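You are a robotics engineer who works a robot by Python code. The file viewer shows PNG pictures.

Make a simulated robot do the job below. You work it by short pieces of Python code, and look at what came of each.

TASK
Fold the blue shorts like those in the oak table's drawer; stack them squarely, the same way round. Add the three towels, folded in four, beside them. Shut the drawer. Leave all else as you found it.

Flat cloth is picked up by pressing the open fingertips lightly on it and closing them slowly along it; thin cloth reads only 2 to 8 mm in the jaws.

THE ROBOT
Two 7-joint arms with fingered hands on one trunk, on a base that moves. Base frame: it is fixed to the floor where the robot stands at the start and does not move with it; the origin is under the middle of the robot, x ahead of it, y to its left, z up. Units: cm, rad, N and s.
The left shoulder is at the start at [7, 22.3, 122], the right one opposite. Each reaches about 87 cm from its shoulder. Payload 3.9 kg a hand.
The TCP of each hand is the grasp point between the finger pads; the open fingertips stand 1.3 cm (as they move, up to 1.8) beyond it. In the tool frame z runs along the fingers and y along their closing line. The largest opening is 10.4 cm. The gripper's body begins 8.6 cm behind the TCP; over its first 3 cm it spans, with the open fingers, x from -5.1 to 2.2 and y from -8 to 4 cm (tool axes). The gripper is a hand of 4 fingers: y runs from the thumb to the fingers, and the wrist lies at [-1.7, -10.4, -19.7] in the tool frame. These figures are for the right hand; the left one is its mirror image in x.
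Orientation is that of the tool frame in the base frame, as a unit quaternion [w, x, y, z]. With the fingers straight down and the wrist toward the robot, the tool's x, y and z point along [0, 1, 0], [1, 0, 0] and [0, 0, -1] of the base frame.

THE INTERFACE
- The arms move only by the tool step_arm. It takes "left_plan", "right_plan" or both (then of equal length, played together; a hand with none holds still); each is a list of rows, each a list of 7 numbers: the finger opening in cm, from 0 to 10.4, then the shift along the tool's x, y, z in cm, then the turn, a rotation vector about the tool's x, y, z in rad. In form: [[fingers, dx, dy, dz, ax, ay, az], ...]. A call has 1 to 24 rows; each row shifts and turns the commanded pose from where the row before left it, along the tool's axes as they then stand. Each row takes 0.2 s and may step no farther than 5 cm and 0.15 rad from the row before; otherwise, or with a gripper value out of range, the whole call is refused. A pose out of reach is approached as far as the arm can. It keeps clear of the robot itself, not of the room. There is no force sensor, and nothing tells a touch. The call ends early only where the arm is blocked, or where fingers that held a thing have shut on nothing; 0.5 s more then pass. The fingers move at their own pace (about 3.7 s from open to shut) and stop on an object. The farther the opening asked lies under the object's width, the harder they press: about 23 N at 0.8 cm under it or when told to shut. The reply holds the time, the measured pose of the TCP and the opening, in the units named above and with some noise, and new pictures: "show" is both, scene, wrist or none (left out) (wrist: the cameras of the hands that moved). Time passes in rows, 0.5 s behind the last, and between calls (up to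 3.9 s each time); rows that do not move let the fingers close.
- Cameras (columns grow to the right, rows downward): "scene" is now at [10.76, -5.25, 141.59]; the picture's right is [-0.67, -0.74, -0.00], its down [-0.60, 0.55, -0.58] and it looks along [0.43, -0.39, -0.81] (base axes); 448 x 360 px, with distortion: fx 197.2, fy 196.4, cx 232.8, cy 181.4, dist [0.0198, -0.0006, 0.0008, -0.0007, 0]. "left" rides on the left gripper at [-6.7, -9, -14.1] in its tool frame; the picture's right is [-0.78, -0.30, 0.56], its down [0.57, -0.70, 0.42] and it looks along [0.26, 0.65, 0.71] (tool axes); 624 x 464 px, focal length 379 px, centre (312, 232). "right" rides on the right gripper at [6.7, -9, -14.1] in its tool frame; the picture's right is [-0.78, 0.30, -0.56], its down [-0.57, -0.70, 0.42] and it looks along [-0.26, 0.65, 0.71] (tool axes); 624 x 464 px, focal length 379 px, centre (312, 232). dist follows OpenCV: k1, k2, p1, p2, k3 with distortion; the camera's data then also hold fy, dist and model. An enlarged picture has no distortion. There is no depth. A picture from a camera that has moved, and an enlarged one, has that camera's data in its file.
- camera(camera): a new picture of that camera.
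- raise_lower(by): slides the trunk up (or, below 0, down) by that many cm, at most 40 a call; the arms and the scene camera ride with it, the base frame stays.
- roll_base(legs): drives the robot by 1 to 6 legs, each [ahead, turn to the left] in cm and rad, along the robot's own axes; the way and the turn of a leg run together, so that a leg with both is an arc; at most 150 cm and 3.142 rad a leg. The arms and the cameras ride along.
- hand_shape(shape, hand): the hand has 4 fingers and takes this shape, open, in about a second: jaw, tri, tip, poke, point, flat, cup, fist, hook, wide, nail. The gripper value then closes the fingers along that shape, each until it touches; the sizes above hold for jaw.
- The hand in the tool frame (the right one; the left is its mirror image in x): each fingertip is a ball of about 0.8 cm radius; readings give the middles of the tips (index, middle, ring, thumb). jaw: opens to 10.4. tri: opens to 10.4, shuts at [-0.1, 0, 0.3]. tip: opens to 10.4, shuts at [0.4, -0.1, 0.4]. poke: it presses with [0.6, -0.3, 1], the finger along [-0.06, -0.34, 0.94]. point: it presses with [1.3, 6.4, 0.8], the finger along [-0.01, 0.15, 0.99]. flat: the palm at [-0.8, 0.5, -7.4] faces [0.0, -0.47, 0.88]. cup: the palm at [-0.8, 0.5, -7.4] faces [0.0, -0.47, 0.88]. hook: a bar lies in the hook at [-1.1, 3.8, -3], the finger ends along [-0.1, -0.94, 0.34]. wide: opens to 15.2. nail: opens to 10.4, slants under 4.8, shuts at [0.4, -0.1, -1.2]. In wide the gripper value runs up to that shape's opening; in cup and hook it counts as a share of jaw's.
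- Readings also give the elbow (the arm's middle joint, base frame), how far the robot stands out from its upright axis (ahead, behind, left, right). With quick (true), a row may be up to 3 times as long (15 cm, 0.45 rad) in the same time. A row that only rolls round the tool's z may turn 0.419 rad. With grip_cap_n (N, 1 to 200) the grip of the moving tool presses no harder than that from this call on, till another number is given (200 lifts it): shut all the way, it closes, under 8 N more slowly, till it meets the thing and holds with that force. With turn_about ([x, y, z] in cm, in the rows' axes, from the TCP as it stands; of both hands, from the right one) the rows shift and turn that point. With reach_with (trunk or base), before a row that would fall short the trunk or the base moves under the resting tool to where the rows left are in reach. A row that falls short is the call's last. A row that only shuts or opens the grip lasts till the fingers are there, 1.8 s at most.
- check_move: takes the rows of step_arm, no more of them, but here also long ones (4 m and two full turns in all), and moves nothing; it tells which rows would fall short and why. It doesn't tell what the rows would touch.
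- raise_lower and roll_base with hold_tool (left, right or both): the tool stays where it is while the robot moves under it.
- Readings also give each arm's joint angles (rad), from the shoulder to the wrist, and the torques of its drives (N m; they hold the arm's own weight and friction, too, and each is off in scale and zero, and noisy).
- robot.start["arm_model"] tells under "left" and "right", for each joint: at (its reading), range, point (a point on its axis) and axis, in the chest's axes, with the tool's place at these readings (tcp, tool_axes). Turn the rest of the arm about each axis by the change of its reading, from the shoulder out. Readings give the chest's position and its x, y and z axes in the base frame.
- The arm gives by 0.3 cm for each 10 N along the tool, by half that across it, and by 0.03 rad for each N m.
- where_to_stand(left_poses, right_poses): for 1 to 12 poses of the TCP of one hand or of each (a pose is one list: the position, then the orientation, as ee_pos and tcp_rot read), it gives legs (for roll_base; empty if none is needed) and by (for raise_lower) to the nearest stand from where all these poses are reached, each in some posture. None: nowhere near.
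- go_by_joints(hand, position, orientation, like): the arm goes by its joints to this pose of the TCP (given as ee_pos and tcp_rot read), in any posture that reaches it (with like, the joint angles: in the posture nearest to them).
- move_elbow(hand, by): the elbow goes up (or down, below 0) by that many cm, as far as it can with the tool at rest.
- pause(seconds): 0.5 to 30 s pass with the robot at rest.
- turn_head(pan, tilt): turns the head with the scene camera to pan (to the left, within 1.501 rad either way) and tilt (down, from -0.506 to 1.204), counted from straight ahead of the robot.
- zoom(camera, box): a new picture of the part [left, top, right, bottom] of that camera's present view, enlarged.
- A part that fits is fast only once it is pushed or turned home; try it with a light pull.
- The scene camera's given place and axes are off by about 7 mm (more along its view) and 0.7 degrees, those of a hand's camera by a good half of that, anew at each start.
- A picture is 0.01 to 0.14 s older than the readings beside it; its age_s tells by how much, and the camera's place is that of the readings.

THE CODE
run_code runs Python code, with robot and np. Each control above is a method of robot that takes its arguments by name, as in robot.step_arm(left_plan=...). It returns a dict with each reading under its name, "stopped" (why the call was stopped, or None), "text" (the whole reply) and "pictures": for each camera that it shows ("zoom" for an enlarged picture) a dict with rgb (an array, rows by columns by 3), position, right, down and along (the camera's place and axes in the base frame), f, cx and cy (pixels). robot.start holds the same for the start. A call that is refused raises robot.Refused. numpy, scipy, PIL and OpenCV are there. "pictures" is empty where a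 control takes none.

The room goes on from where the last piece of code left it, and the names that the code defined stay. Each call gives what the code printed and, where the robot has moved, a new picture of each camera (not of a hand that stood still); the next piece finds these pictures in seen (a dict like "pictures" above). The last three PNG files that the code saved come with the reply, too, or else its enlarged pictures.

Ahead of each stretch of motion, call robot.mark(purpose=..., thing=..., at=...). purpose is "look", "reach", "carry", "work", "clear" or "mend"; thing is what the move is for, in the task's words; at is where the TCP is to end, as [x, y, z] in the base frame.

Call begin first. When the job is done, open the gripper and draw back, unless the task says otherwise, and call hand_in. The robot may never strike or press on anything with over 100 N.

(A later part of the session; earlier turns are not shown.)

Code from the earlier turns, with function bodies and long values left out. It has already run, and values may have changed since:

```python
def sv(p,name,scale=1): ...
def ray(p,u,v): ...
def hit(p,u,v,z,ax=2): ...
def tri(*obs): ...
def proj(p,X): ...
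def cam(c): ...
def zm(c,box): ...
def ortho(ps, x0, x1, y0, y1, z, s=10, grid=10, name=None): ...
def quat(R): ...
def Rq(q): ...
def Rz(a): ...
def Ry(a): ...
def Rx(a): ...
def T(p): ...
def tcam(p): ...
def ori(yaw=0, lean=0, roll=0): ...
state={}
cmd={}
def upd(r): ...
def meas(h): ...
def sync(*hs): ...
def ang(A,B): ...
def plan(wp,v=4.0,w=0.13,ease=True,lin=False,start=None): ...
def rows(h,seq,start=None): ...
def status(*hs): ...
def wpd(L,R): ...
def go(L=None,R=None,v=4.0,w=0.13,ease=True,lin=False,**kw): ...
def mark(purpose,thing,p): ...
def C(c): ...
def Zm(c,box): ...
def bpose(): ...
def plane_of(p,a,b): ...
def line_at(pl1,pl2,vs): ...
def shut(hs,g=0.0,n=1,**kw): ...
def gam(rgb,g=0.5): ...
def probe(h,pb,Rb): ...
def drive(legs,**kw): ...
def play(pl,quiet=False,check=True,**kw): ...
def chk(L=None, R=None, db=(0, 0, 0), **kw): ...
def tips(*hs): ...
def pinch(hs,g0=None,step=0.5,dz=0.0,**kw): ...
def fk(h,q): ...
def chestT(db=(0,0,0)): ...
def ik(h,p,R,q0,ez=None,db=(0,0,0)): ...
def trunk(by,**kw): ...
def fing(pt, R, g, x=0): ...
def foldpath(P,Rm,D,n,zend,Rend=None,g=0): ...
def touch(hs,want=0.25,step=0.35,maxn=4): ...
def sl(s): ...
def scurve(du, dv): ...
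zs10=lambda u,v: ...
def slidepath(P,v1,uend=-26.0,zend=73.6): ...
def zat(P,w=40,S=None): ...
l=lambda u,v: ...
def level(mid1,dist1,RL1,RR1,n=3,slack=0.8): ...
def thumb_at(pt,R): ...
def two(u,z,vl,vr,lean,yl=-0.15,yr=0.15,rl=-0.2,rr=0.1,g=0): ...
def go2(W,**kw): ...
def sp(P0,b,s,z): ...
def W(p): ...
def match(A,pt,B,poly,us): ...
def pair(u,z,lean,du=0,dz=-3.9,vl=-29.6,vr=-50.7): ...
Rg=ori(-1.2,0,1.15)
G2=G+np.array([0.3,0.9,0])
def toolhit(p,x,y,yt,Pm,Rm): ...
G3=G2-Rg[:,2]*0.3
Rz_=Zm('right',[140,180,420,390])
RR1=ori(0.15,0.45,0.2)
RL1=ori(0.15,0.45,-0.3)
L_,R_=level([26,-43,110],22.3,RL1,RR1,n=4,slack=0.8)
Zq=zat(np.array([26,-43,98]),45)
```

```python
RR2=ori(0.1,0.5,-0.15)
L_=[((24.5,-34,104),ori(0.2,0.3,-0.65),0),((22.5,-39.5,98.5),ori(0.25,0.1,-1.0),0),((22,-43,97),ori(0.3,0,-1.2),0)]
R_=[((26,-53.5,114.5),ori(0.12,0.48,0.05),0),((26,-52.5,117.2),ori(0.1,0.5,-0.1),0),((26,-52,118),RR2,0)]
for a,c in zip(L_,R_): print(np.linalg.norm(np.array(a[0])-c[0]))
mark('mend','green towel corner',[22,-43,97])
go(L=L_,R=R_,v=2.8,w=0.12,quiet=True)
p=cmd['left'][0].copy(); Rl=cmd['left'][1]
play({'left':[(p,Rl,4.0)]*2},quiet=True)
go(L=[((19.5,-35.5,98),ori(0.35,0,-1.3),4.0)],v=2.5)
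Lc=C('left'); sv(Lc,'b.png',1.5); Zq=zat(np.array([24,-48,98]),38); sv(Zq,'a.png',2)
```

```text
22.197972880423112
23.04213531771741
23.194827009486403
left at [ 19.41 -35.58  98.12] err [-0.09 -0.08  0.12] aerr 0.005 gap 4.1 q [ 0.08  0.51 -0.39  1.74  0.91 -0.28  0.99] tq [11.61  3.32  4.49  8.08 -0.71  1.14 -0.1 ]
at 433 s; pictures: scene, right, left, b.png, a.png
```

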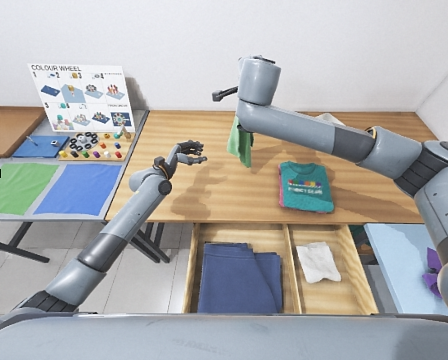

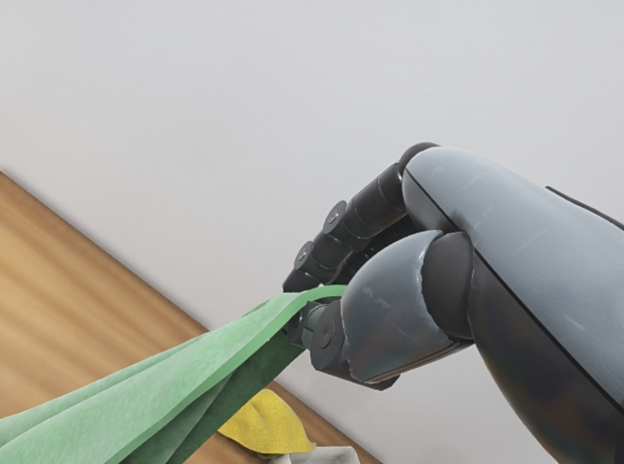

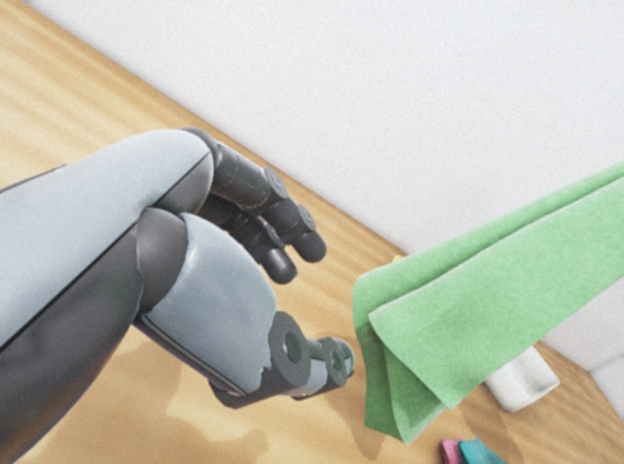

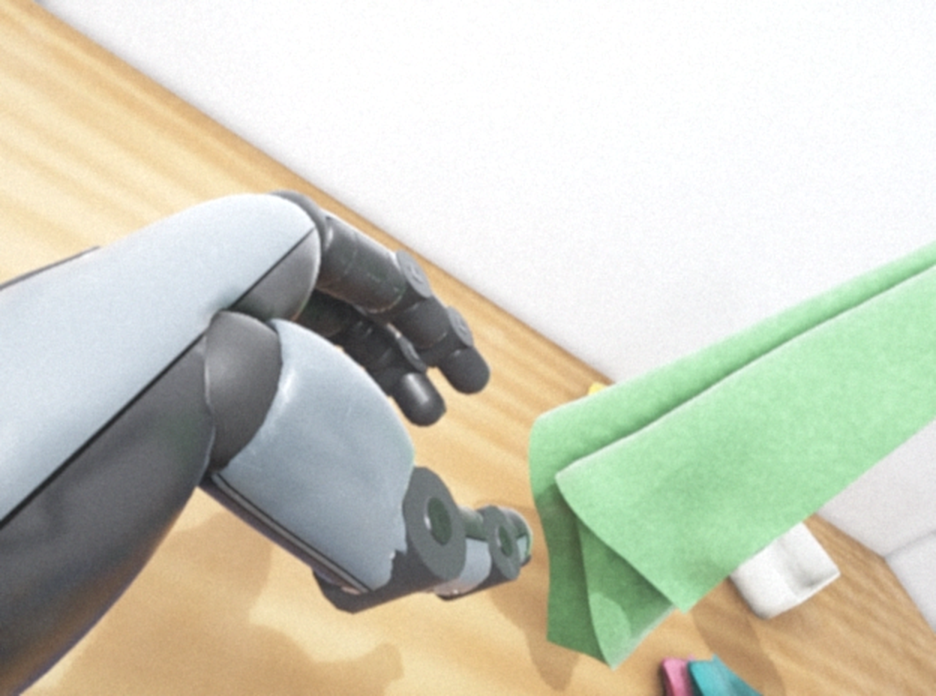

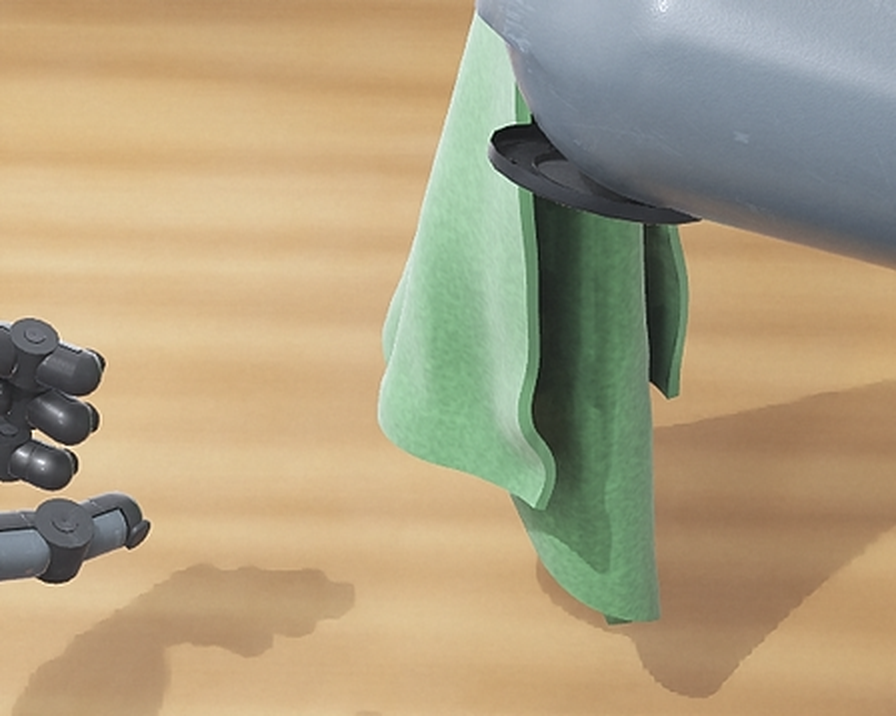

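```python
def calib(p,sc,h,seen_):
    # seen_: dict name->pixel (in the shown picture, scale sc); returns pixel offset (picture px) to add to observations
    Pm,Rm=meas(h); tp=state[[k for k in state if h in k and 'fingertips' in k][0]]
    tp=T(np.array(tp)); idx=dict(index=0,middle=1,ring=2,thumb=3)
    d=[np.array(proj(p,tp[idx[k]]))-np.array(v)/sc for k,v in seen_.items()]
    return np.mean(d,0)
print([k for k in state if 'finger' in k])
dS=calib(Zq,2,'left',dict(index=(80,368),middle=(70,418),thumb=(120,517))); dL=calib(Lc,1.5,'left',dict(index=(462,369),middle=(420,400),thumb=(507,532)))
print(dS*2,dL*1.5)
def t2(a,c): return tri((Zq,*(np.array(a)/2+dS)),(Lc,*(np.array(c)/1.5+dL)))
print('corner',t2((538,506),(684,613)))
print('fold',t2((380,420),(558,475)))
poly=np.array([(684,613),(620,560),(580,520),(558,480)])/1.5+dL
for pt in [(500,489),(460,470),(420,460)]: print('E2',match(Zq,np.array(pt)/2+dS,Lc,poly,np.arange(12,32,0.1)))
poly=np.array([(684,613),(735,568),(810,515),(934,420)])/1.5+dL
for pt in [(548,465),(527,410),(532,320)]: print('E1',match(Zq,np.array(pt)/2+dS,Lc,poly,np.arange(12,32,0.1)))
status('right')
```

```text
['left_finger_gap', 'left_fingertips', 'right_finger_gap', 'right_fingertips']
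[-215.66 2668.88] [  7845.08 -12219.29]
corner (array([-57.97, -31.01,  -4.25]), [11.29, 11.29])
fold (array([-56.47, -27.95,  -3.47]), [6.67, 6.67])
E2 (np.float64(10487.9), array([ 12. , -59.3, 386. ]))
E2 (np.float64(10495.3), array([ 12. , -62.6, 391.4]))
E2 (np.float64(10503.7), array([ 12. , -65.8, 394.4]))
E1 (np.float64(10474.9), array([ 12. , -56.1, 393.2]))
E1 (np.float64(10474.2), array([ 12. , -58.6, 411.3]))
E1 (np.float64(10463.9), array([ 12. , -59.9, 449. ]))
right at [ 25.94 -52.   118.11] err [-0.06 -0.    0.11] aerr 0.002 gap 0.46 q [ 1.07  0.72 -1.08  1.8   0.16 -1.31  1.23] tq [18.08  3.05 10.02  2.39 -1.46  0.33  0.08]
at 433 s; pictures: none, as the robot has not moved
```

```python
def calib(p,sc,h,seen_):
    Pm,Rm=meas(h); tp=Pm+np.array(state[h+'_fingertips'])@Rm.T; idx=dict(index=0,middle=1,ring=2,thumb=3)
    d=[np.array(proj(p,tp[idx[k]]))-np.array(v)/sc for k,v in seen_.items()]
    return np.mean(d,0)
dS=calib(Zq,2,'left',dict(index=(80,368),middle=(70,418),thumb=(120,517))); dL=calib(Lc,1.5,'left',dict(index=(462,369),middle=(420,400),thumb=(507,532)))
print(dS*2,dL*1.5)
print('corner',t2((538,506),(684,613)))
print('fold',t2((380,420),(558,475)))
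poly=np.array([(684,613),(620,560),(580,520),(558,480)])/1.5+dL
for pt in [(500,489),(460,470),(420,460)]: print('E2',match(Zq,np.array(pt)/2+dS,Lc,poly,np.arange(12,32,0.1)))
poly=np.array([(684,613),(735,568),(810,515),(934,420)])/1.5+dL
for pt in [(548,465),(527,410),(532,320)]: print('E1',match(Zq,np.array(pt)/2+dS,Lc,poly,np.arange(12,32,0.1)))
for yw in (-0.6,-0.9): chk(R=[((26,-50,118),ori(yw,0.45,0.1),0)])
```

```text
[-29.13   9.45] [ 7.02 13.72]
corner (array([ 19.89, -49.66,  95.15]), [0.01, 0.01])
fold (array([ 25.13, -44.33,  94.13]), [0.31, 0.31])
E2 (np.float64(0.2), array([ 21.1, -48.4,  94.7]))
E2 (np.float64(0.1), array([ 22.4, -47.1,  94.2]))
E2 (np.float64(0.3), array([ 22.5, -45.8,  94.5]))
E1 (np.float64(0.8), array([ 20.4, -49.9,  96.5]))
E1 (np.float64(0.8), array([ 20.2, -49.2,  99.2]))
E1 (np.float64(0.0), array([ 20.6, -49.3, 102.5]))
6 rows; ['every row is in reach']
9 rows; ['every row is in reach']
at 435 s; pictures: scene
```

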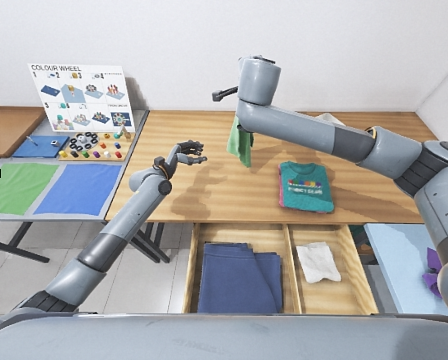

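```python
Rg=ori(1.15,0,-1.25); G=np.array([25.7,-47.2,97.4]); pre=G-Rg[:,2]*8.5
R_=[((24,-53,118),ori(-1.0,0.45,0.0),0)]; L_=[(pre,Rg,3.6)]
chk(L=L_+[(G,Rg,3.6)],R=R_*2)
mark('reach','green towel corner',G)
go(L=L_,R=R_,v=2.5,w=0.11)
Lc=C('left'); sv(Lc,'b.png',1.5); Zq=zat(np.array([22,-46,97]),26); sv(Zq,'a.png',2)
```

```text
12 rows; ['every row is in reach']
left at [ 18.21 -43.94 100.25] err [-0.12 -0.03  0.17] aerr 0.007 gap 3.48 q [ 0.05  0.   -0.62  1.53 -1.21 -0.91  2.74] tq [10.04 -4.5  -0.19  9.15 -1.2   0.21 -0.08]
right at [ 23.93 -52.96 118.1 ] err [-0.07  0.04  0.1 ] aerr 0.005 gap 0.46 q [ 1.08 -0.05 -0.63  1.06 -0.5  -2.01  1.48] tq [19.61  0.58  4.    6.12 -1.45  0.25  0.03]
at 441 s; pictures: scene, right, left, b.png, a.png
```

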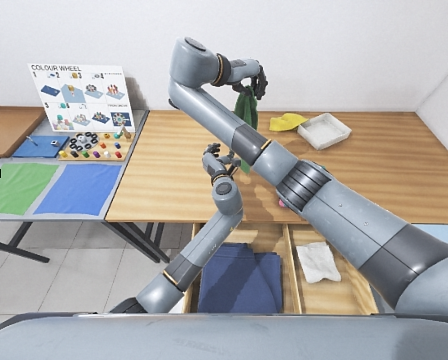

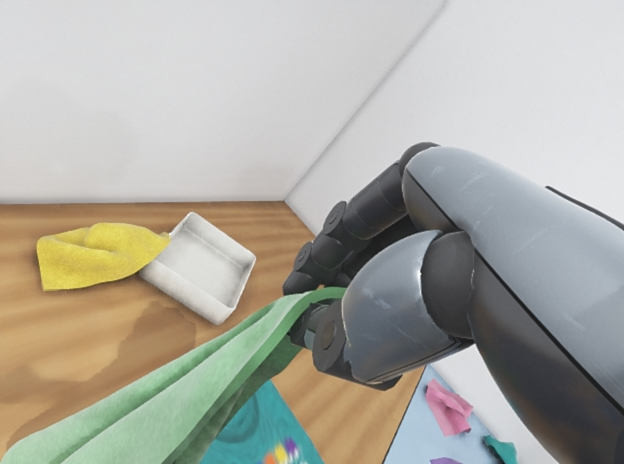

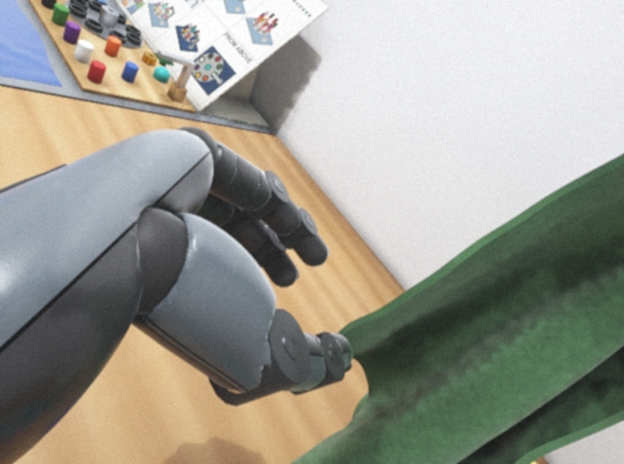

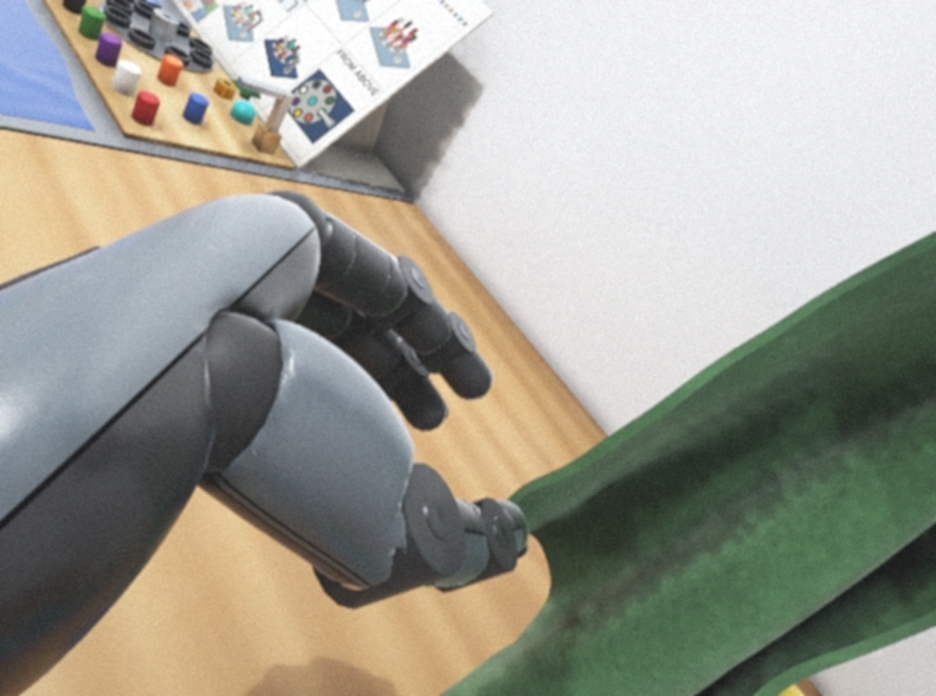

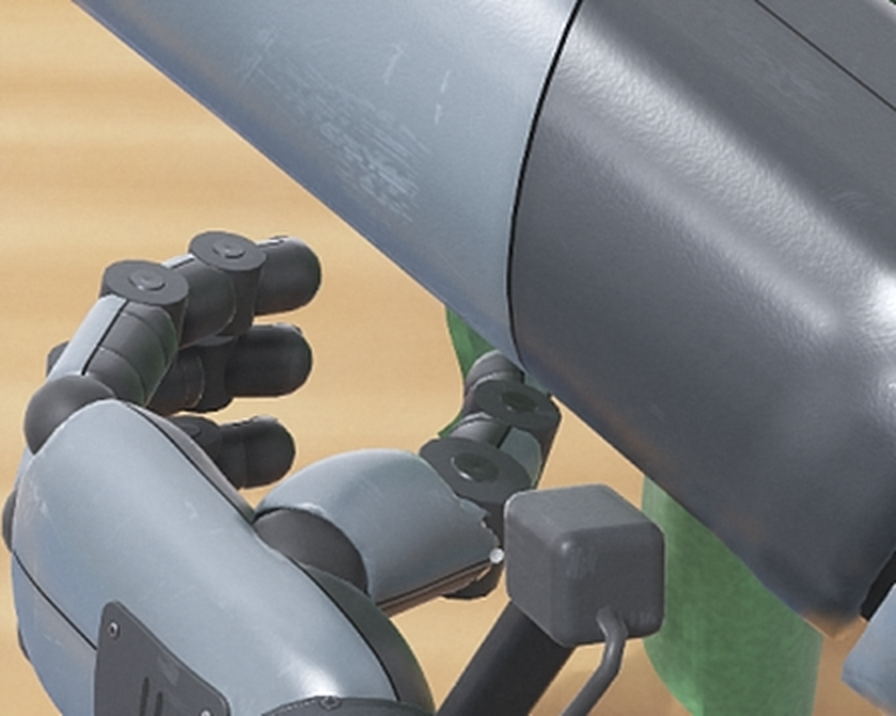

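```python
dS=calib(Zq,2,'left',dict(index=(288,268),middle=(280,358),ring=(263,452))); dL=calib(Lc,1.5,'left',dict(index=(466,374),middle=(423,406),thumb=(504,526)))
print(dS*2,dL*1.5)
Pm,Rm=meas('left')
def rot(P): return np.array([24,-53,0])+Rz(-1.1)@(np.array(P)-[26,-52,0])
for P in [(19.9,-49.66,95.15),(20.4,-49.9,96.5),(20.2,-49.2,99.2),(20.6,-49.3,102.5),(22.4,-47.1,94.2)]:
    Q=rot(P); print(Q.round(1),((np.array(proj(Zq,Q))-dS)*2).round(),((np.array(proj(Lc,Q))-dL)*1.5).round(),(Rm.T@(Q-Pm)).round(1))
poly=np.array([(490,515),(522,492),(570,468),(640,425),(720,365),(820,297),(934,240)])/1.5+dL
for pt in [(447,430),(467,385),(460,345),(452,315)]:
    m=match(Zq,np.array(pt)/2+dS,Lc,poly,np.arange(16,32,0.1)); print(m,(Rm.T@(m[1]-Pm)).round(1))
Z2=zat(np.array([23,-47,95]),10); sv(Z2,'a.png',2)
Lz=Zm('left',[290,270,450,400]); sv(Lz,'b.png',1.5)
```

```text
[-38.16  31.11] [ 4.08 14.36]
[ 23.3 -46.5  95.2] [519. 350.] [505. 540.] [ 3.  -0.3  7. ]
[ 23.3 -47.1  96.5] [543. 307.] [534. 535.] [ 1.7 -0.8  6.8]
[ 23.9 -46.6  99.2] [520. 201.] [577. 482.] [-1.  -0.1  6.2]
[ 24.  -47.  102.5] [537.  82.] [647. 440.] [-4.2 -0.5  5.4]
[ 26.7 -47.6  94.2] [567. 274.] [546. 542.] [ 2.8  0.1 10.7]
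(np.float64(29.1), array([ 17.4, -45.1,  98.9])) [ 1.4 -1.4  0.2]
(np.float64(8.8), array([ 18.9, -45.5,  98.6])) [ 1.2 -1.1  1.7]
(np.float64(2.9), array([ 24.3, -45.1,  94.3])) [3.7 1.4 7.6]
(np.float64(0.5), array([ 29.1, -44.7,  90.4])) [ 6.1  3.7 12.9]
at 442 s; pictures: a.png, b.png
```

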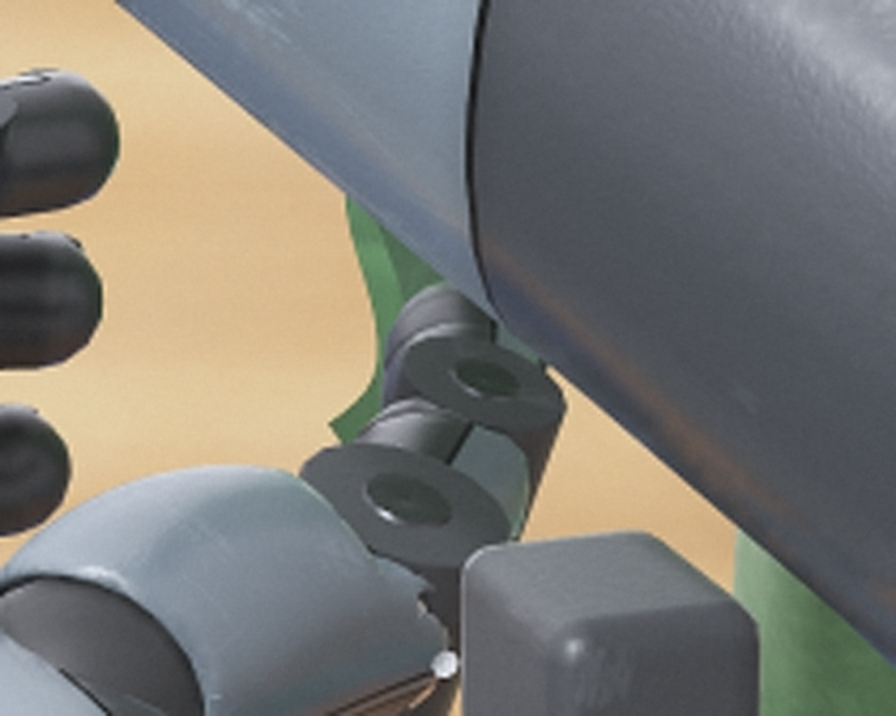

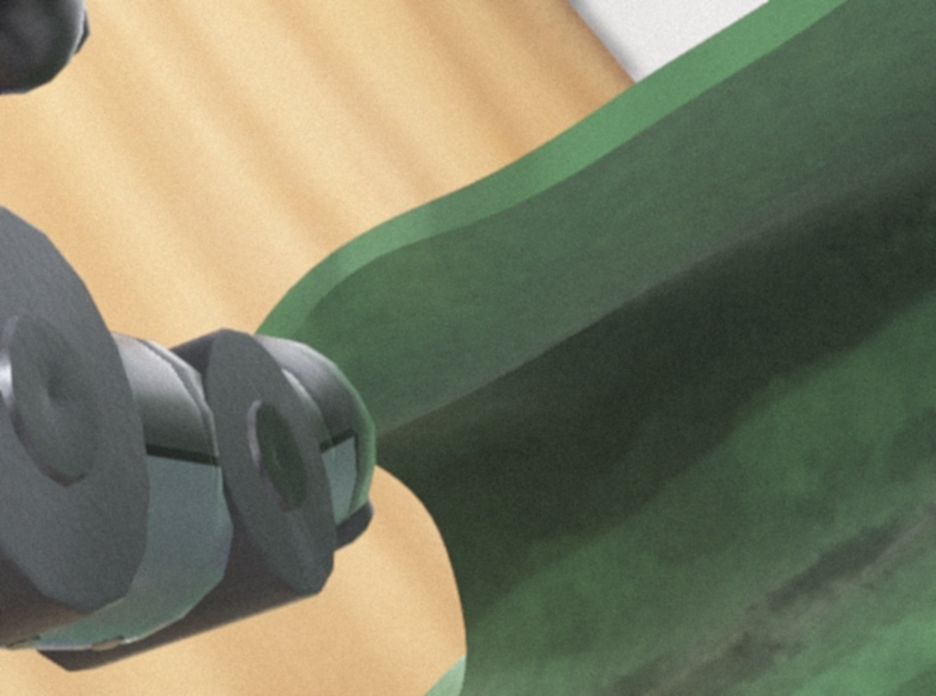

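```python
for zc in (94.2,95.0,95.8):
    Cn=hit(Zq,*(np.array([445,431])/2+dS),zc); d=Cn-rot((19.9,-49.66,95.15)); print(zc,Cn.round(1))
    for P in [(19.9,-49.66,95.15),(20.4,-49.9,96.5),(20.2,-49.2,99.2),(20.6,-49.3,102.5)]:
        Q=rot(P)+d*np.array([1,1,0])*(118-P[2])/23+[0,0,d[2]]; print('   ',Q.round(1),((np.array(proj(Zq,Q))-dS)*2).round(),((np.array(proj(Lc,Q))-dL)*1.5).round(),(Rm.T@(Q-Pm)).round(1))
```

```text
94.2 [ 21.7 -44.8  94.2]
    [ 21.7 -44.8  94.2] [446. 431.] [445. 531.] [4.6 0.6 5.3]
    [ 21.8 -45.5  95.6] [473. 386.] [475. 527.] [3.2 0.1 5.2]
    [ 22.5 -45.2  98.2] [457. 276.] [522. 477.] [0.5 0.6 4.9]
    [ 22.9 -45.8 101.6] [484. 152.] [595. 437.] [-2.8  0.1  4.4]
95.0 [ 21.  -44.9  95. ]
    [ 21.  -44.9  95. ] [446. 431.] [445. 528.] [4.1 0.3 4.4]
    [ 21.1 -45.5  96.4] [473. 384.] [477. 523.] [ 2.7 -0.3  4.4]
    [ 21.9 -45.2  99. ] [457. 269.] [527. 470.] [-0.1  0.3  4.1]
    [ 22.4 -45.9 102.4] [484. 140.] [605. 427.] [-3.4 -0.1  3.7]
95.8 [ 20.2 -44.9  95.8]
    [ 20.2 -44.9  95.8] [446. 431.] [445. 525.] [ 3.5 -0.1  3.5]
    [ 20.4 -45.6  97.1] [474. 381.] [479. 519.] [ 2.1 -0.6  3.5]
    [ 21.3 -45.3  99.8] [457. 262.] [533. 463.] [-0.7  0.   3.3]
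    [ 21.9 -45.9 103.2] [484. 127.] [617. 417.] [-4.1 -0.3  3. ]
at 442 s; pictures: none, as the robot has not moved
```

```python
Pc=cmd['left'][0].copy(); G=Pc+Rg@np.array([1.6,-0.3,6.6]); print(G)
mark('reach','green towel corner',G)
go(L=[(Pc+Rg@np.array([1.2,-0.3,2.5]),Rg,3.8),(G,Rg,3.8)],v=2.0)
Lz=Zm('left',[220,200,500,410]); sv(Lz,'b.png',1.5); Zq=zat(G,20); sv(Zq,'a.png',2)
```

```text
[ 23.47 -46.53  96.48]
left at [ 23.36 -46.62  96.69] err [-0.11 -0.09  0.21] aerr 0.007 gap 3.78 q [ 0.28 -0.02 -0.64  1.2  -1.21 -0.91  2.95] tq [11.64 -4.92  1.1   8.9  -1.03  0.04 -0.09]
at 444 s; pictures: scene, left, b.png, a.png
```

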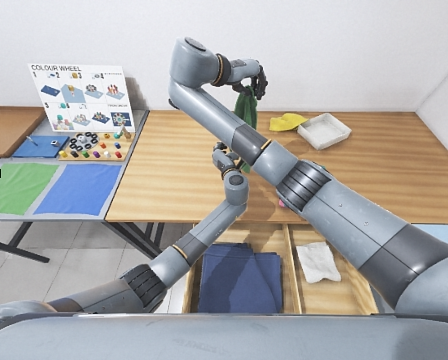

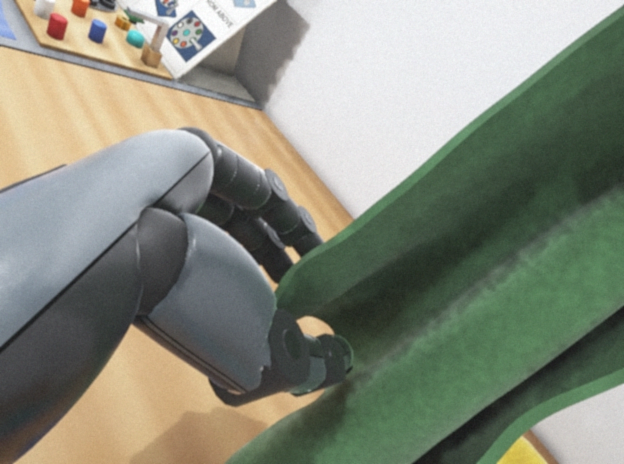

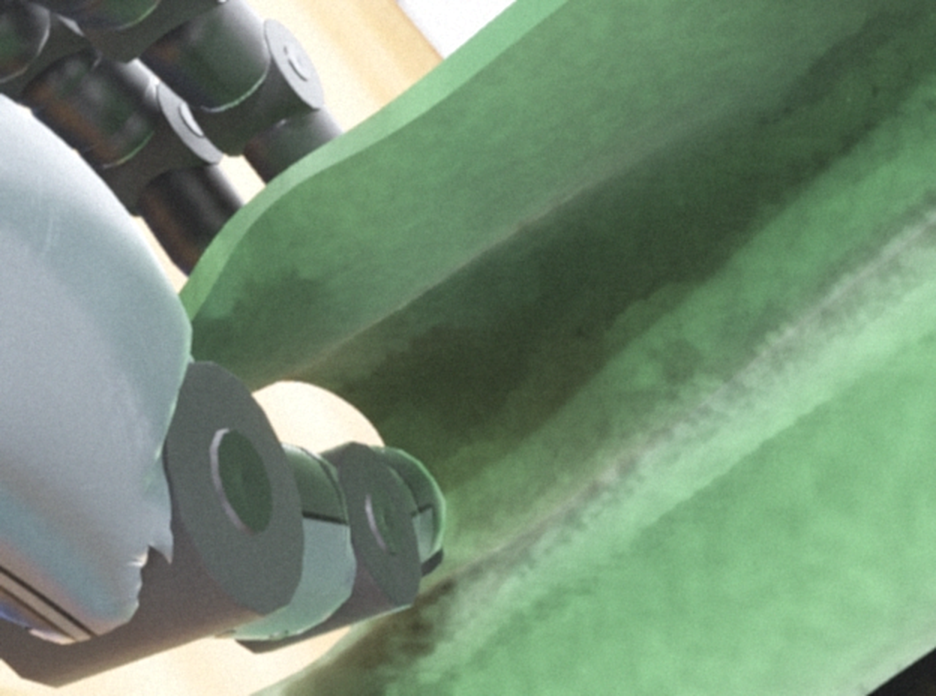

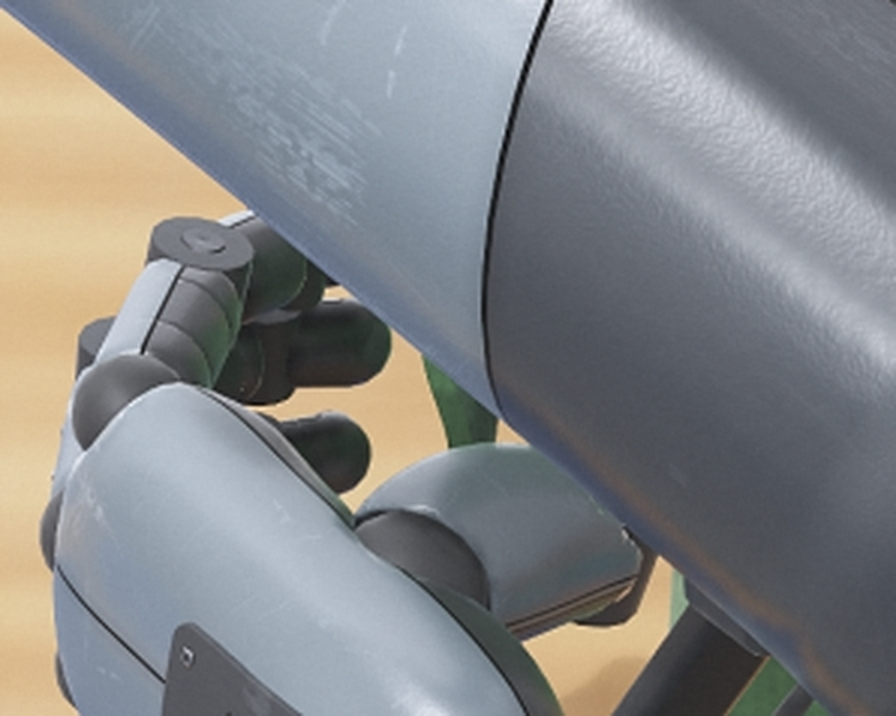

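```python
Pm,Rm=meas('left'); off=dL*(624/280)
for pt in [(190,295),(230,230),(300,168),(420,95),(255,390),(285,381)]:
    print(pt,[toolhit(Lz,*(np.array(pt)/1.5+off),yt,Pm,Rm).round(1) for yt in (-0.5,0.3,1.0)])
Lc2=C('left')
print(tri((Lc,*(np.array([535,487])/1.5+dL)),(Lz,*(np.array([275,188])/1.5+off))))
t=tri((Lc,*(np.array([535,487])/1.5+dL)),(Lz,*(np.array([275,188])/1.5+off))); print(Rm.T@(t[0]-Pm))
```

```text
(190, 295) [array([ 0. , -0.5, -2.8]), array([ 0.7,  0.3, -1.8]), array([ 1.2,  1. , -0.8])]
(230, 230) [array([-1.1, -0.5, -3.4]), array([-0.5,  0.3, -2.4]), array([-0.1,  1. , -1.5])]
(300, 168) [array([-2.2, -0.5, -3.6]), array([-1.8,  0.3, -2.6]), array([-1.5,  1. , -1.7])]
(420, 95) [array([-3.8, -0.5, -3.4]), array([-3.6,  0.3, -2.4]), array([-3.3,  1. , -1.5])]
(255, 390) [array([ 1. , -0.5, -0.2]), array([1.7, 0.3, 1.1]), array([2.4, 1. , 2.3])]
(285, 381) [array([ 0.7, -0.5,  0.1]), array([1.3, 0.3, 1.4]), array([1.9, 1. , 2.6])]
(array([ 20.45, -46.  ,  99.79]), [0.08, 0.08])
[-2.02 -0.63 -3.75]
at 444 s; pictures: none, as the robot has not moved
```

```python
G2=G+Rg@np.array([-0.6,0.1,-0.5])
play({'left':[((G+G2)/2,Rg,3.0),(G2,Rg,2.2),(G2,Rg,0),(G2,Rg,0),(G2,Rg,0)]})
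Lz=Zm('left',[220,200,500,410]); sv(Lz,'b.png',1.5)
print(np.linalg.norm(cmd['left'][0]-cmd['right'][0]))
RL1=ori(-0.15,0.5,-0.2); RR1=ori(0.15,0.5,0.15)
L_,R_=level([27,-45,110],21.5,RL1,RR1,n=4,slack=0.6)
chk(L=L_,R=R_)
```

```text
left at [ 23.2  -46.4   97.42] err [-0.06 -0.07  0.21] aerr 0.008 gap 0.0 q [ 0.26 -0.01 -0.63  1.23 -1.2  -0.92  2.92] tq [11.99 -4.48  1.01  8.67 -1.13  0.03 -0.04]
21.850703023282556
13 rows; ['every row is in reach']
at 448 s; pictures: scene, left, b.png
```

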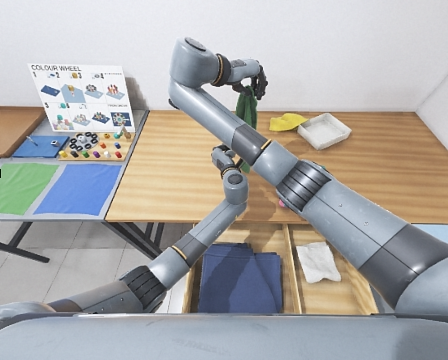

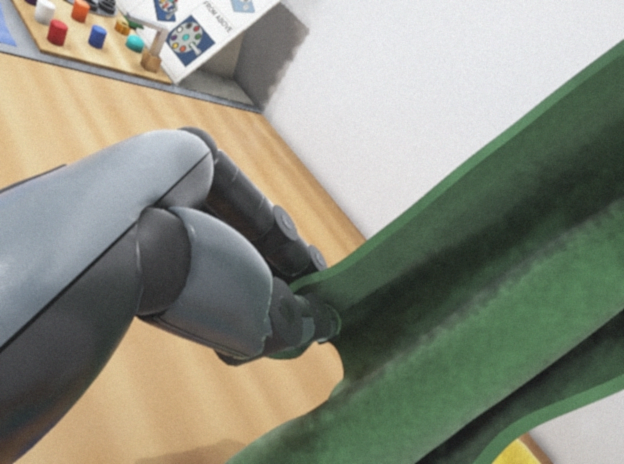

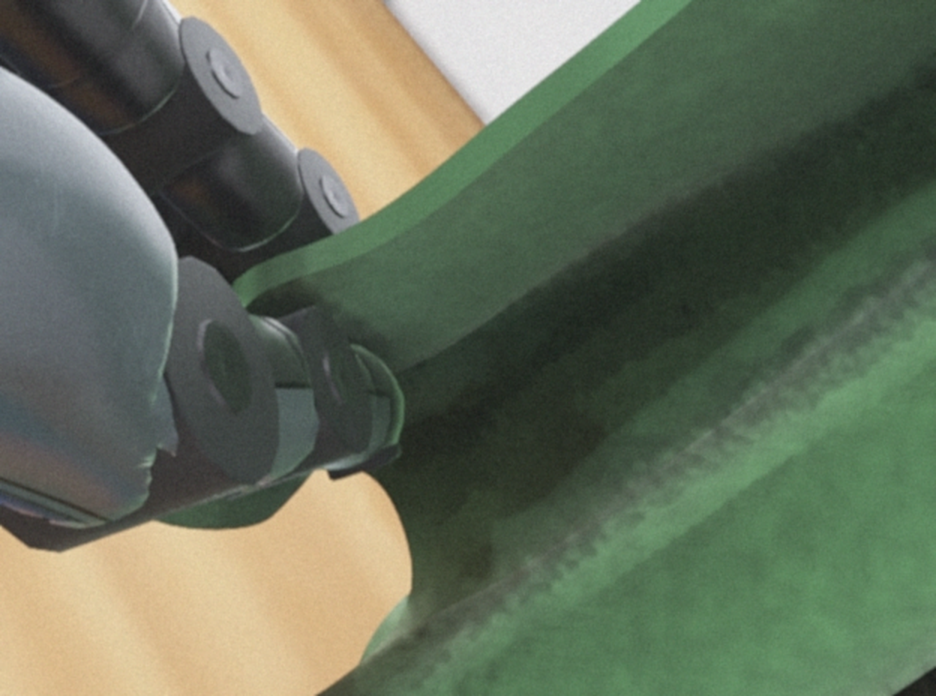

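```python
mark('work','green towel',[27,-45,110])
go(L=L_,R=R_,v=3.0,w=0.12)
Zq=zat(np.array([27,-45,98]),45); sv(Zq,'a.png',2)
```

```text
left at [ 26.95 -34.27 110.15] err [-0.05 -0.02  0.15] aerr 0.005 gap 0.0 q [ 0.78  1.04 -1.    1.79  0.21 -0.58  1.35] tq [16.86  6.74  9.56  3.26 -0.92  0.39  0.03]
right at [ 26.94 -55.82 110.13] err [-0.06 -0.07  0.13] aerr 0.008 gap 0.46 q [ 0.55  0.52 -0.58  1.76  0.11 -0.88  0.83] tq [15.88  1.75  7.25  6.25 -1.24  1.02  0.08]
at 453 s; pictures: scene, right, left, a.png
```

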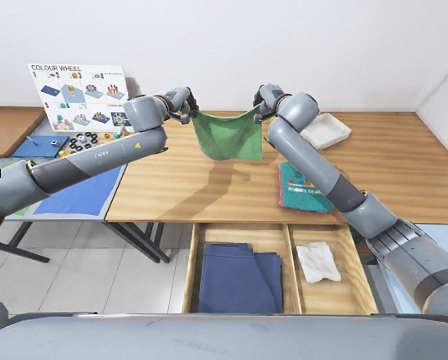

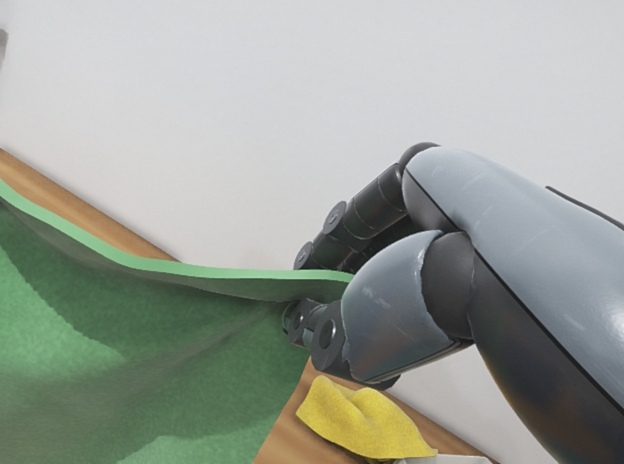

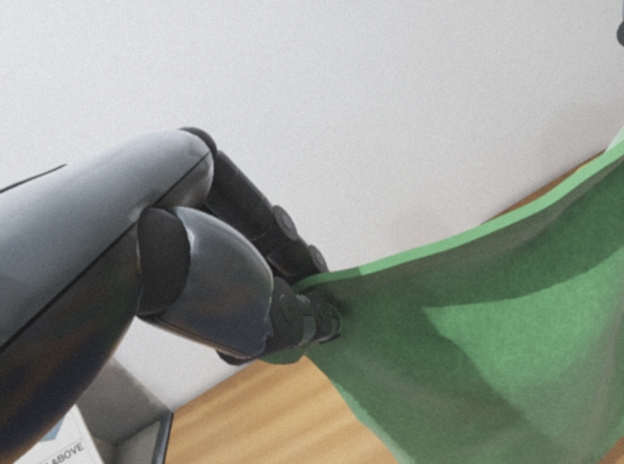

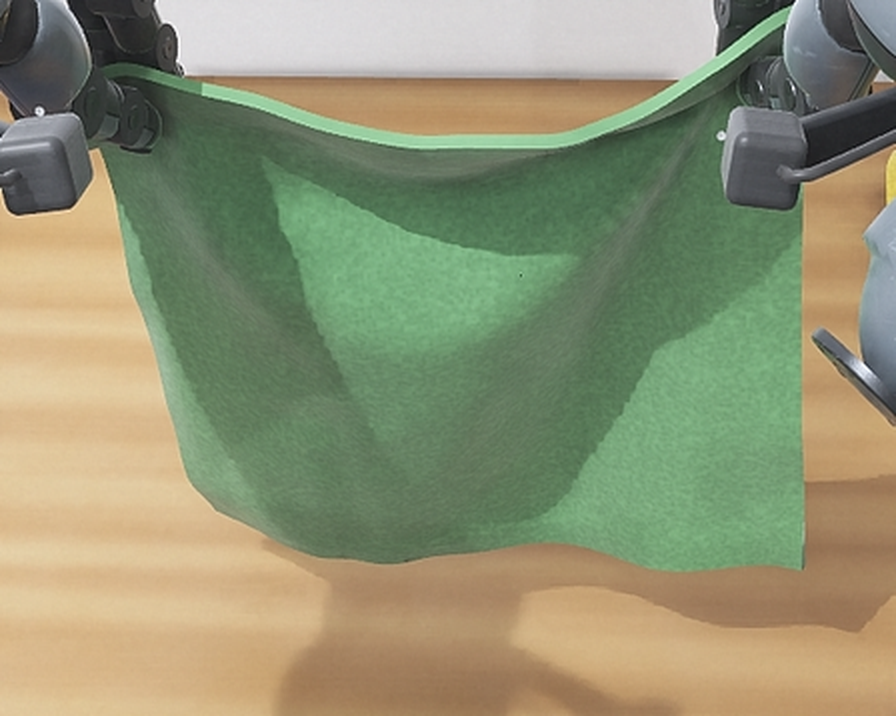

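```python
def pair(u,z,lean,dz=-0.9,vl=-33.7,vr=-56.4): return ((u,vl,z),ori(-0.15,lean,-0.2),0),((u,vr,z+dz),ori(0.12,lean,0.12),0)
mark('work','green towel',[6,-45,92])
go2([pair(27,107.2,0.5),pair(21,104,0.45),pair(6,92.5,0.3)],v=2.8)
Zq=zat(np.array([16,-45,84]),42); sv(Zq,'a.png',2)
```

```text
left at [  5.98 -33.81  92.68] err [-0.02 -0.11  0.18] aerr 0.004 gap 0.0 q [ 0.16  1.11 -0.98  2.1  -0.28 -0.63  1.55] tq [ 8.94  6.25  6.18  6.11 -0.92  0.29 -0.02]
right at [  5.97 -56.36  91.67] err [-0.03  0.04  0.07] aerr 0.006 gap 0.46 q [-0.08  0.54 -0.75  2.05 -0.33 -0.86  0.99] tq [ 7.31  0.51  3.98  7.82 -1.12  0.65  0.02]
at 457 s; pictures: scene, right, left, a.png
```

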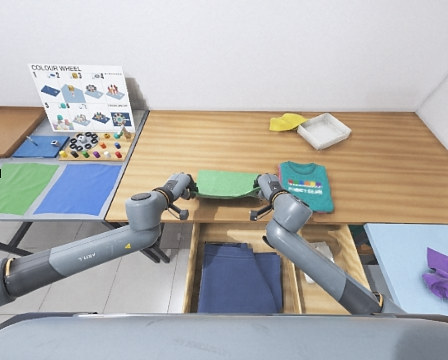

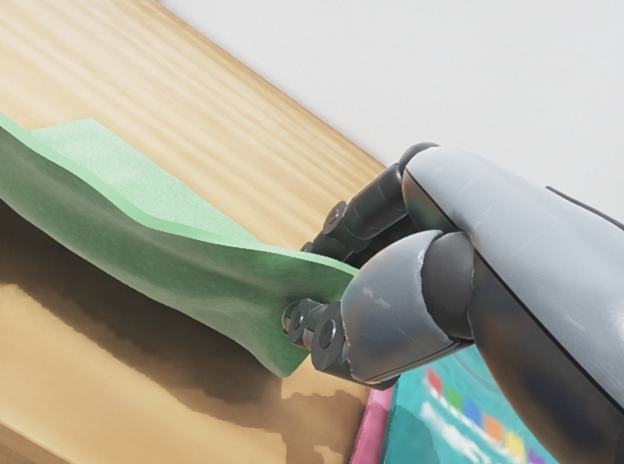

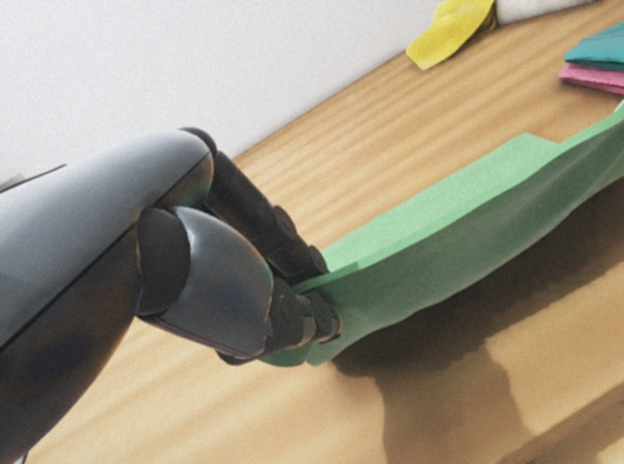

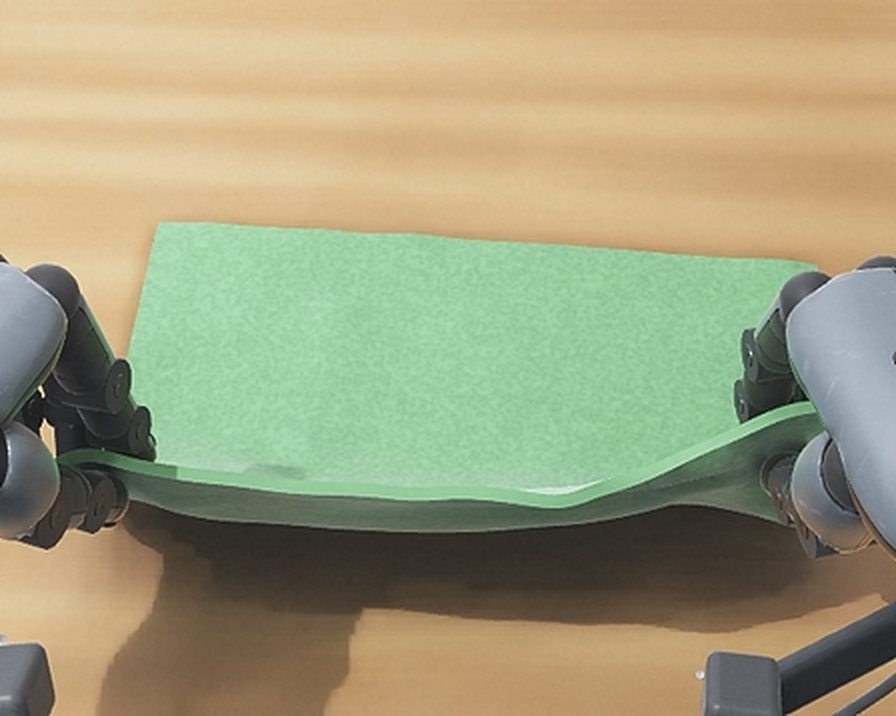

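```python
Rc=C('right'); Lc=C('left'); zt=80.45
print('scene',[hit(Zq,x/2,y/2,zt).round(1) for x,y in [(158,222),(430,235),(620,250),(817,264),(128,355)]])
print('right',[hit(Rc,x,y,zt).round(1) for x,y in [(91,118),(30,131),(262,243)]])
print('left',[hit(Lc,x,y,zt).round(1) for x,y in [(526,132),(560,143),(326,246)]])
Rz_=Zm('right',[200,200,440,400]); sv(Rz_,'b.png',1.5)
```

```text
scene [array([ 25.9, -32.1,  80.4]), array([ 25.3, -43.8,  80.4]), array([ 24.5, -51.8,  80.4]), array([ 23.9, -60.1,  80.4]), array([ 19. , -31.6,  80.4])]
right [array([ 23.7, -32. ,  80.4]), array([ 17.4, -31.6,  80.4]), array([ 22.8, -52.4,  80.4])]
left [array([ 24.4, -60.6,  80.4]), array([ 20. , -60.4,  80.4]), array([ 26.9, -36.3,  80.4])]
at 462 s; pictures: b.png
```

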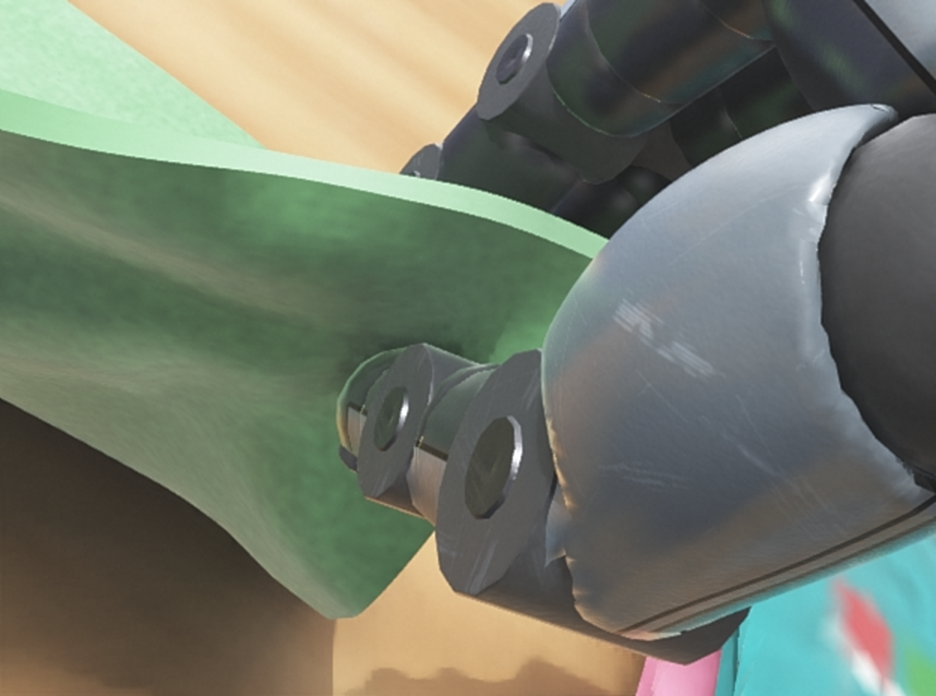

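```python
RLe=ori(-0.12,-0.3,-0.1); RRe=ori(0.0,-0.3,0.05)
L_=[((11.8,-34.05,92.3),ori(-0.15,0.1,-0.15),0),((21.4,-34.75,83.0),RLe,0)]
R_=[((10.3,-56.6,90.3),ori(0.08,0.1,0.1),0),((17.8,-57.2,82.9),RRe,0)]
mark('work','green towel',L_[-1][0])
go(L=L_,R=R_,v=1.8,w=0.09)
Zq=zat(np.array([18,-45,82]),42); sv(Zq,'a.png',2)
```

```text
left at [ 21.35 -34.86  83.12] err [-0.05 -0.11  0.12] aerr 0.006 gap 0.0 q [ 0.94  0.6  -1.3   1.16  1.03 -0.84  0.79] tq [18.5   4.94  6.75  2.41 -0.98  0.41  0.05]
right at [ 17.83 -57.18  83.05] err [0.03 0.02 0.15] aerr 0.001 gap 0.46 q [ 0.57  0.31 -0.72  1.25  0.41 -1.2   0.75] tq [16.63  0.85  4.96  6.4  -1.1   0.55 -0.02]
at 466 s; pictures: scene, right, left, a.png
```

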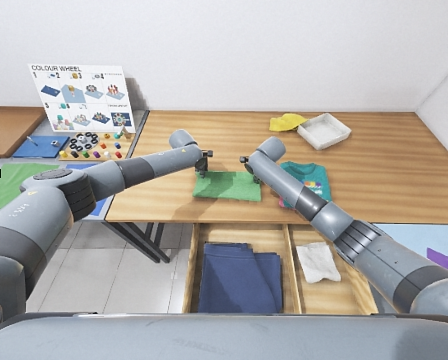

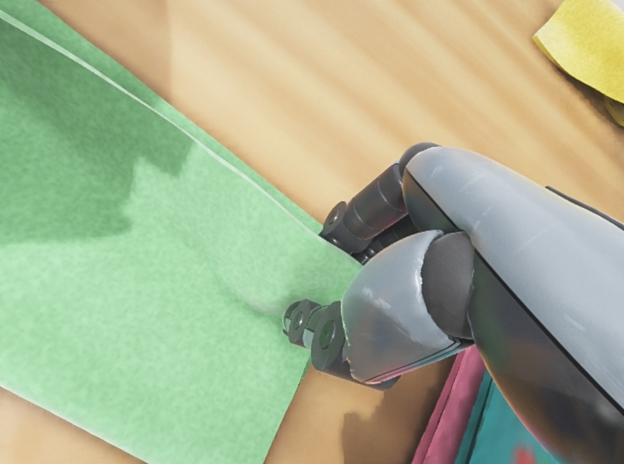

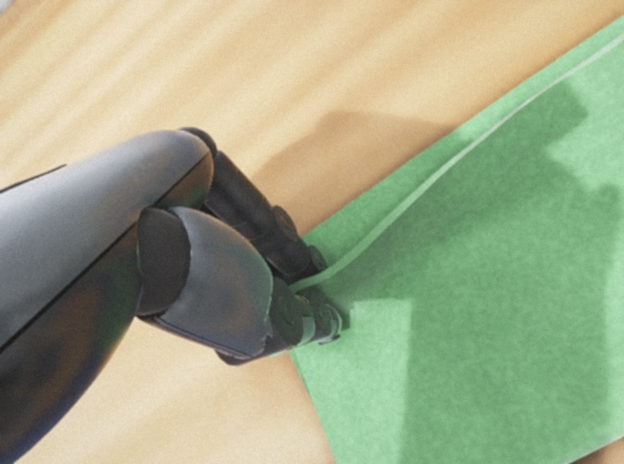

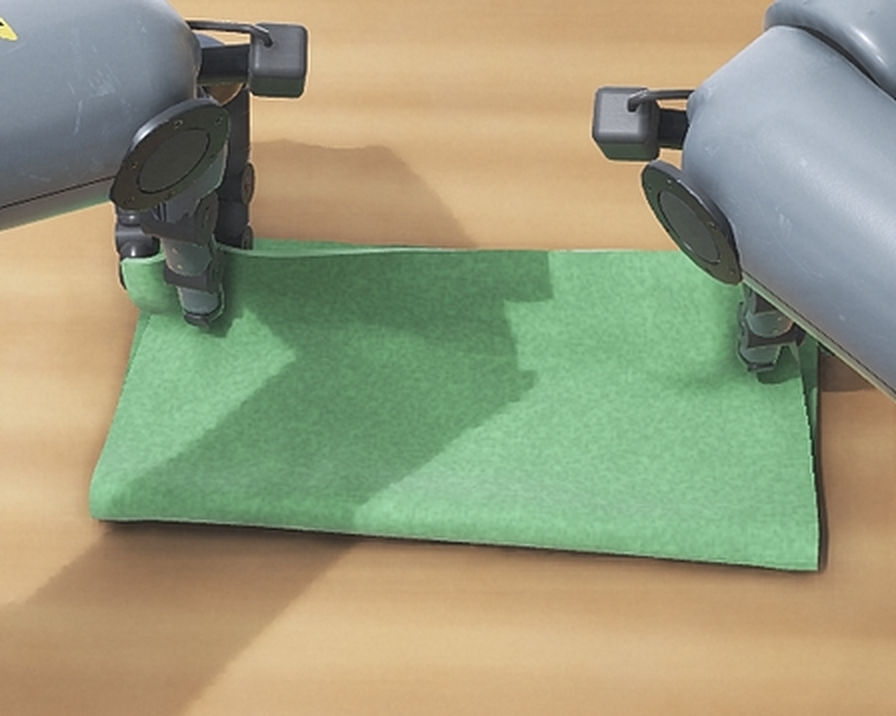

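```python
print('crease',[hit(Zq,x/2,y/2,80.75).round(1) for x,y in [(92,516),(300,529),(500,545),(700,563),(817,569)]])
print('far',[hit(Zq,x/2,y/2,80.45).round(1) for x,y in [(255,238),(360,243)]])
Rc=C('right'); Lc=C('left')
print('R far',[hit(Rc,x,y,80.45).round(1) for x,y in [(37,0),(180,112),(322,226)]],'crease',[hit(Rc,x,y,81).round(1) for x,y in [(0,388),(146,463)]])
print('L far',[hit(Lc,x,y,80.45).round(1) for x,y in [(303,234),(460,126),(622,16)]],'crease',[hit(Lc,x,y,81).round(1) for x,y in [(570,463),(623,437)]])
```

```text
crease [array([ 11.7, -31.1,  80.8]), array([ 11.2, -39.2,  80.8]), array([ 10.5, -46.9,  80.8]), array([  9.8, -54.5,  80.8]), array([  9.5, -59. ,  80.8])]
far [array([ 25.7, -36.3,  80.4]), array([ 25.5, -40.8,  80.4])]
R far [array([ 24.1, -38.5,  80.4]), array([ 23.6, -46.6,  80.4]), array([ 22.9, -56.4,  80.4])] crease [array([  9.5, -48.2,  81. ]), array([  9.3, -54.4,  81. ])]
L far [array([ 25.8, -35.9,  80.4]), array([ 25. , -46.1,  80.4]), array([ 24.2, -54.9,  80.4])] crease [array([ 10.9, -39.6,  81. ]), array([ 10.7, -41.7,  81. ])]
at 469 s; pictures: none, as the robot has not moved
```

```python
pL=np.array([22.25,-34.8,82.8]); pR=np.array([18.8,-57.35,82.6])
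go(L=[(pL,RLe,0)],R=[(pR,RRe,0)],v=0.6,quiet=True)
mark('clear','green towel',pL+[0.6,0,7.5])
play({'left':[(pL+[0,0,0.15*i],RLe,2.6) for i in range(1,5)],'right':[(pR+[0,0,0.2*i],RRe,3.0) for i in range(1,5)]},quiet=True)
go(L=[(pL+[0.6,0,7.5],ori(-0.15,-0.15,-0.1),2.6)],R=[(pR+[0.8,0,7.5],ori(0.1,-0.1,0.05),3.2)],v=2.0)
Zq=zat(np.array([18,-45,82]),42); sv(Zq,'a.png',2)
```

```text
left at [ 22.8  -34.87  90.43] err [-0.05 -0.07  0.13] aerr 0.005 gap 2.81 q [ 0.95  0.77 -1.26  1.42  0.9  -0.85  0.91] tq [19.06  4.66  8.47  2.17 -1.    0.46 -0.05]
right at [ 19.59 -57.37  90.13] err [-0.01 -0.02  0.03] aerr 0.006 gap 3.05 q [ 0.52  0.41 -0.68  1.51  0.33 -1.19  0.71] tq [15.95  0.87  6.28  7.23 -1.04  0.56  0.03]
at 473 s; pictures: scene, right, left, a.png
```

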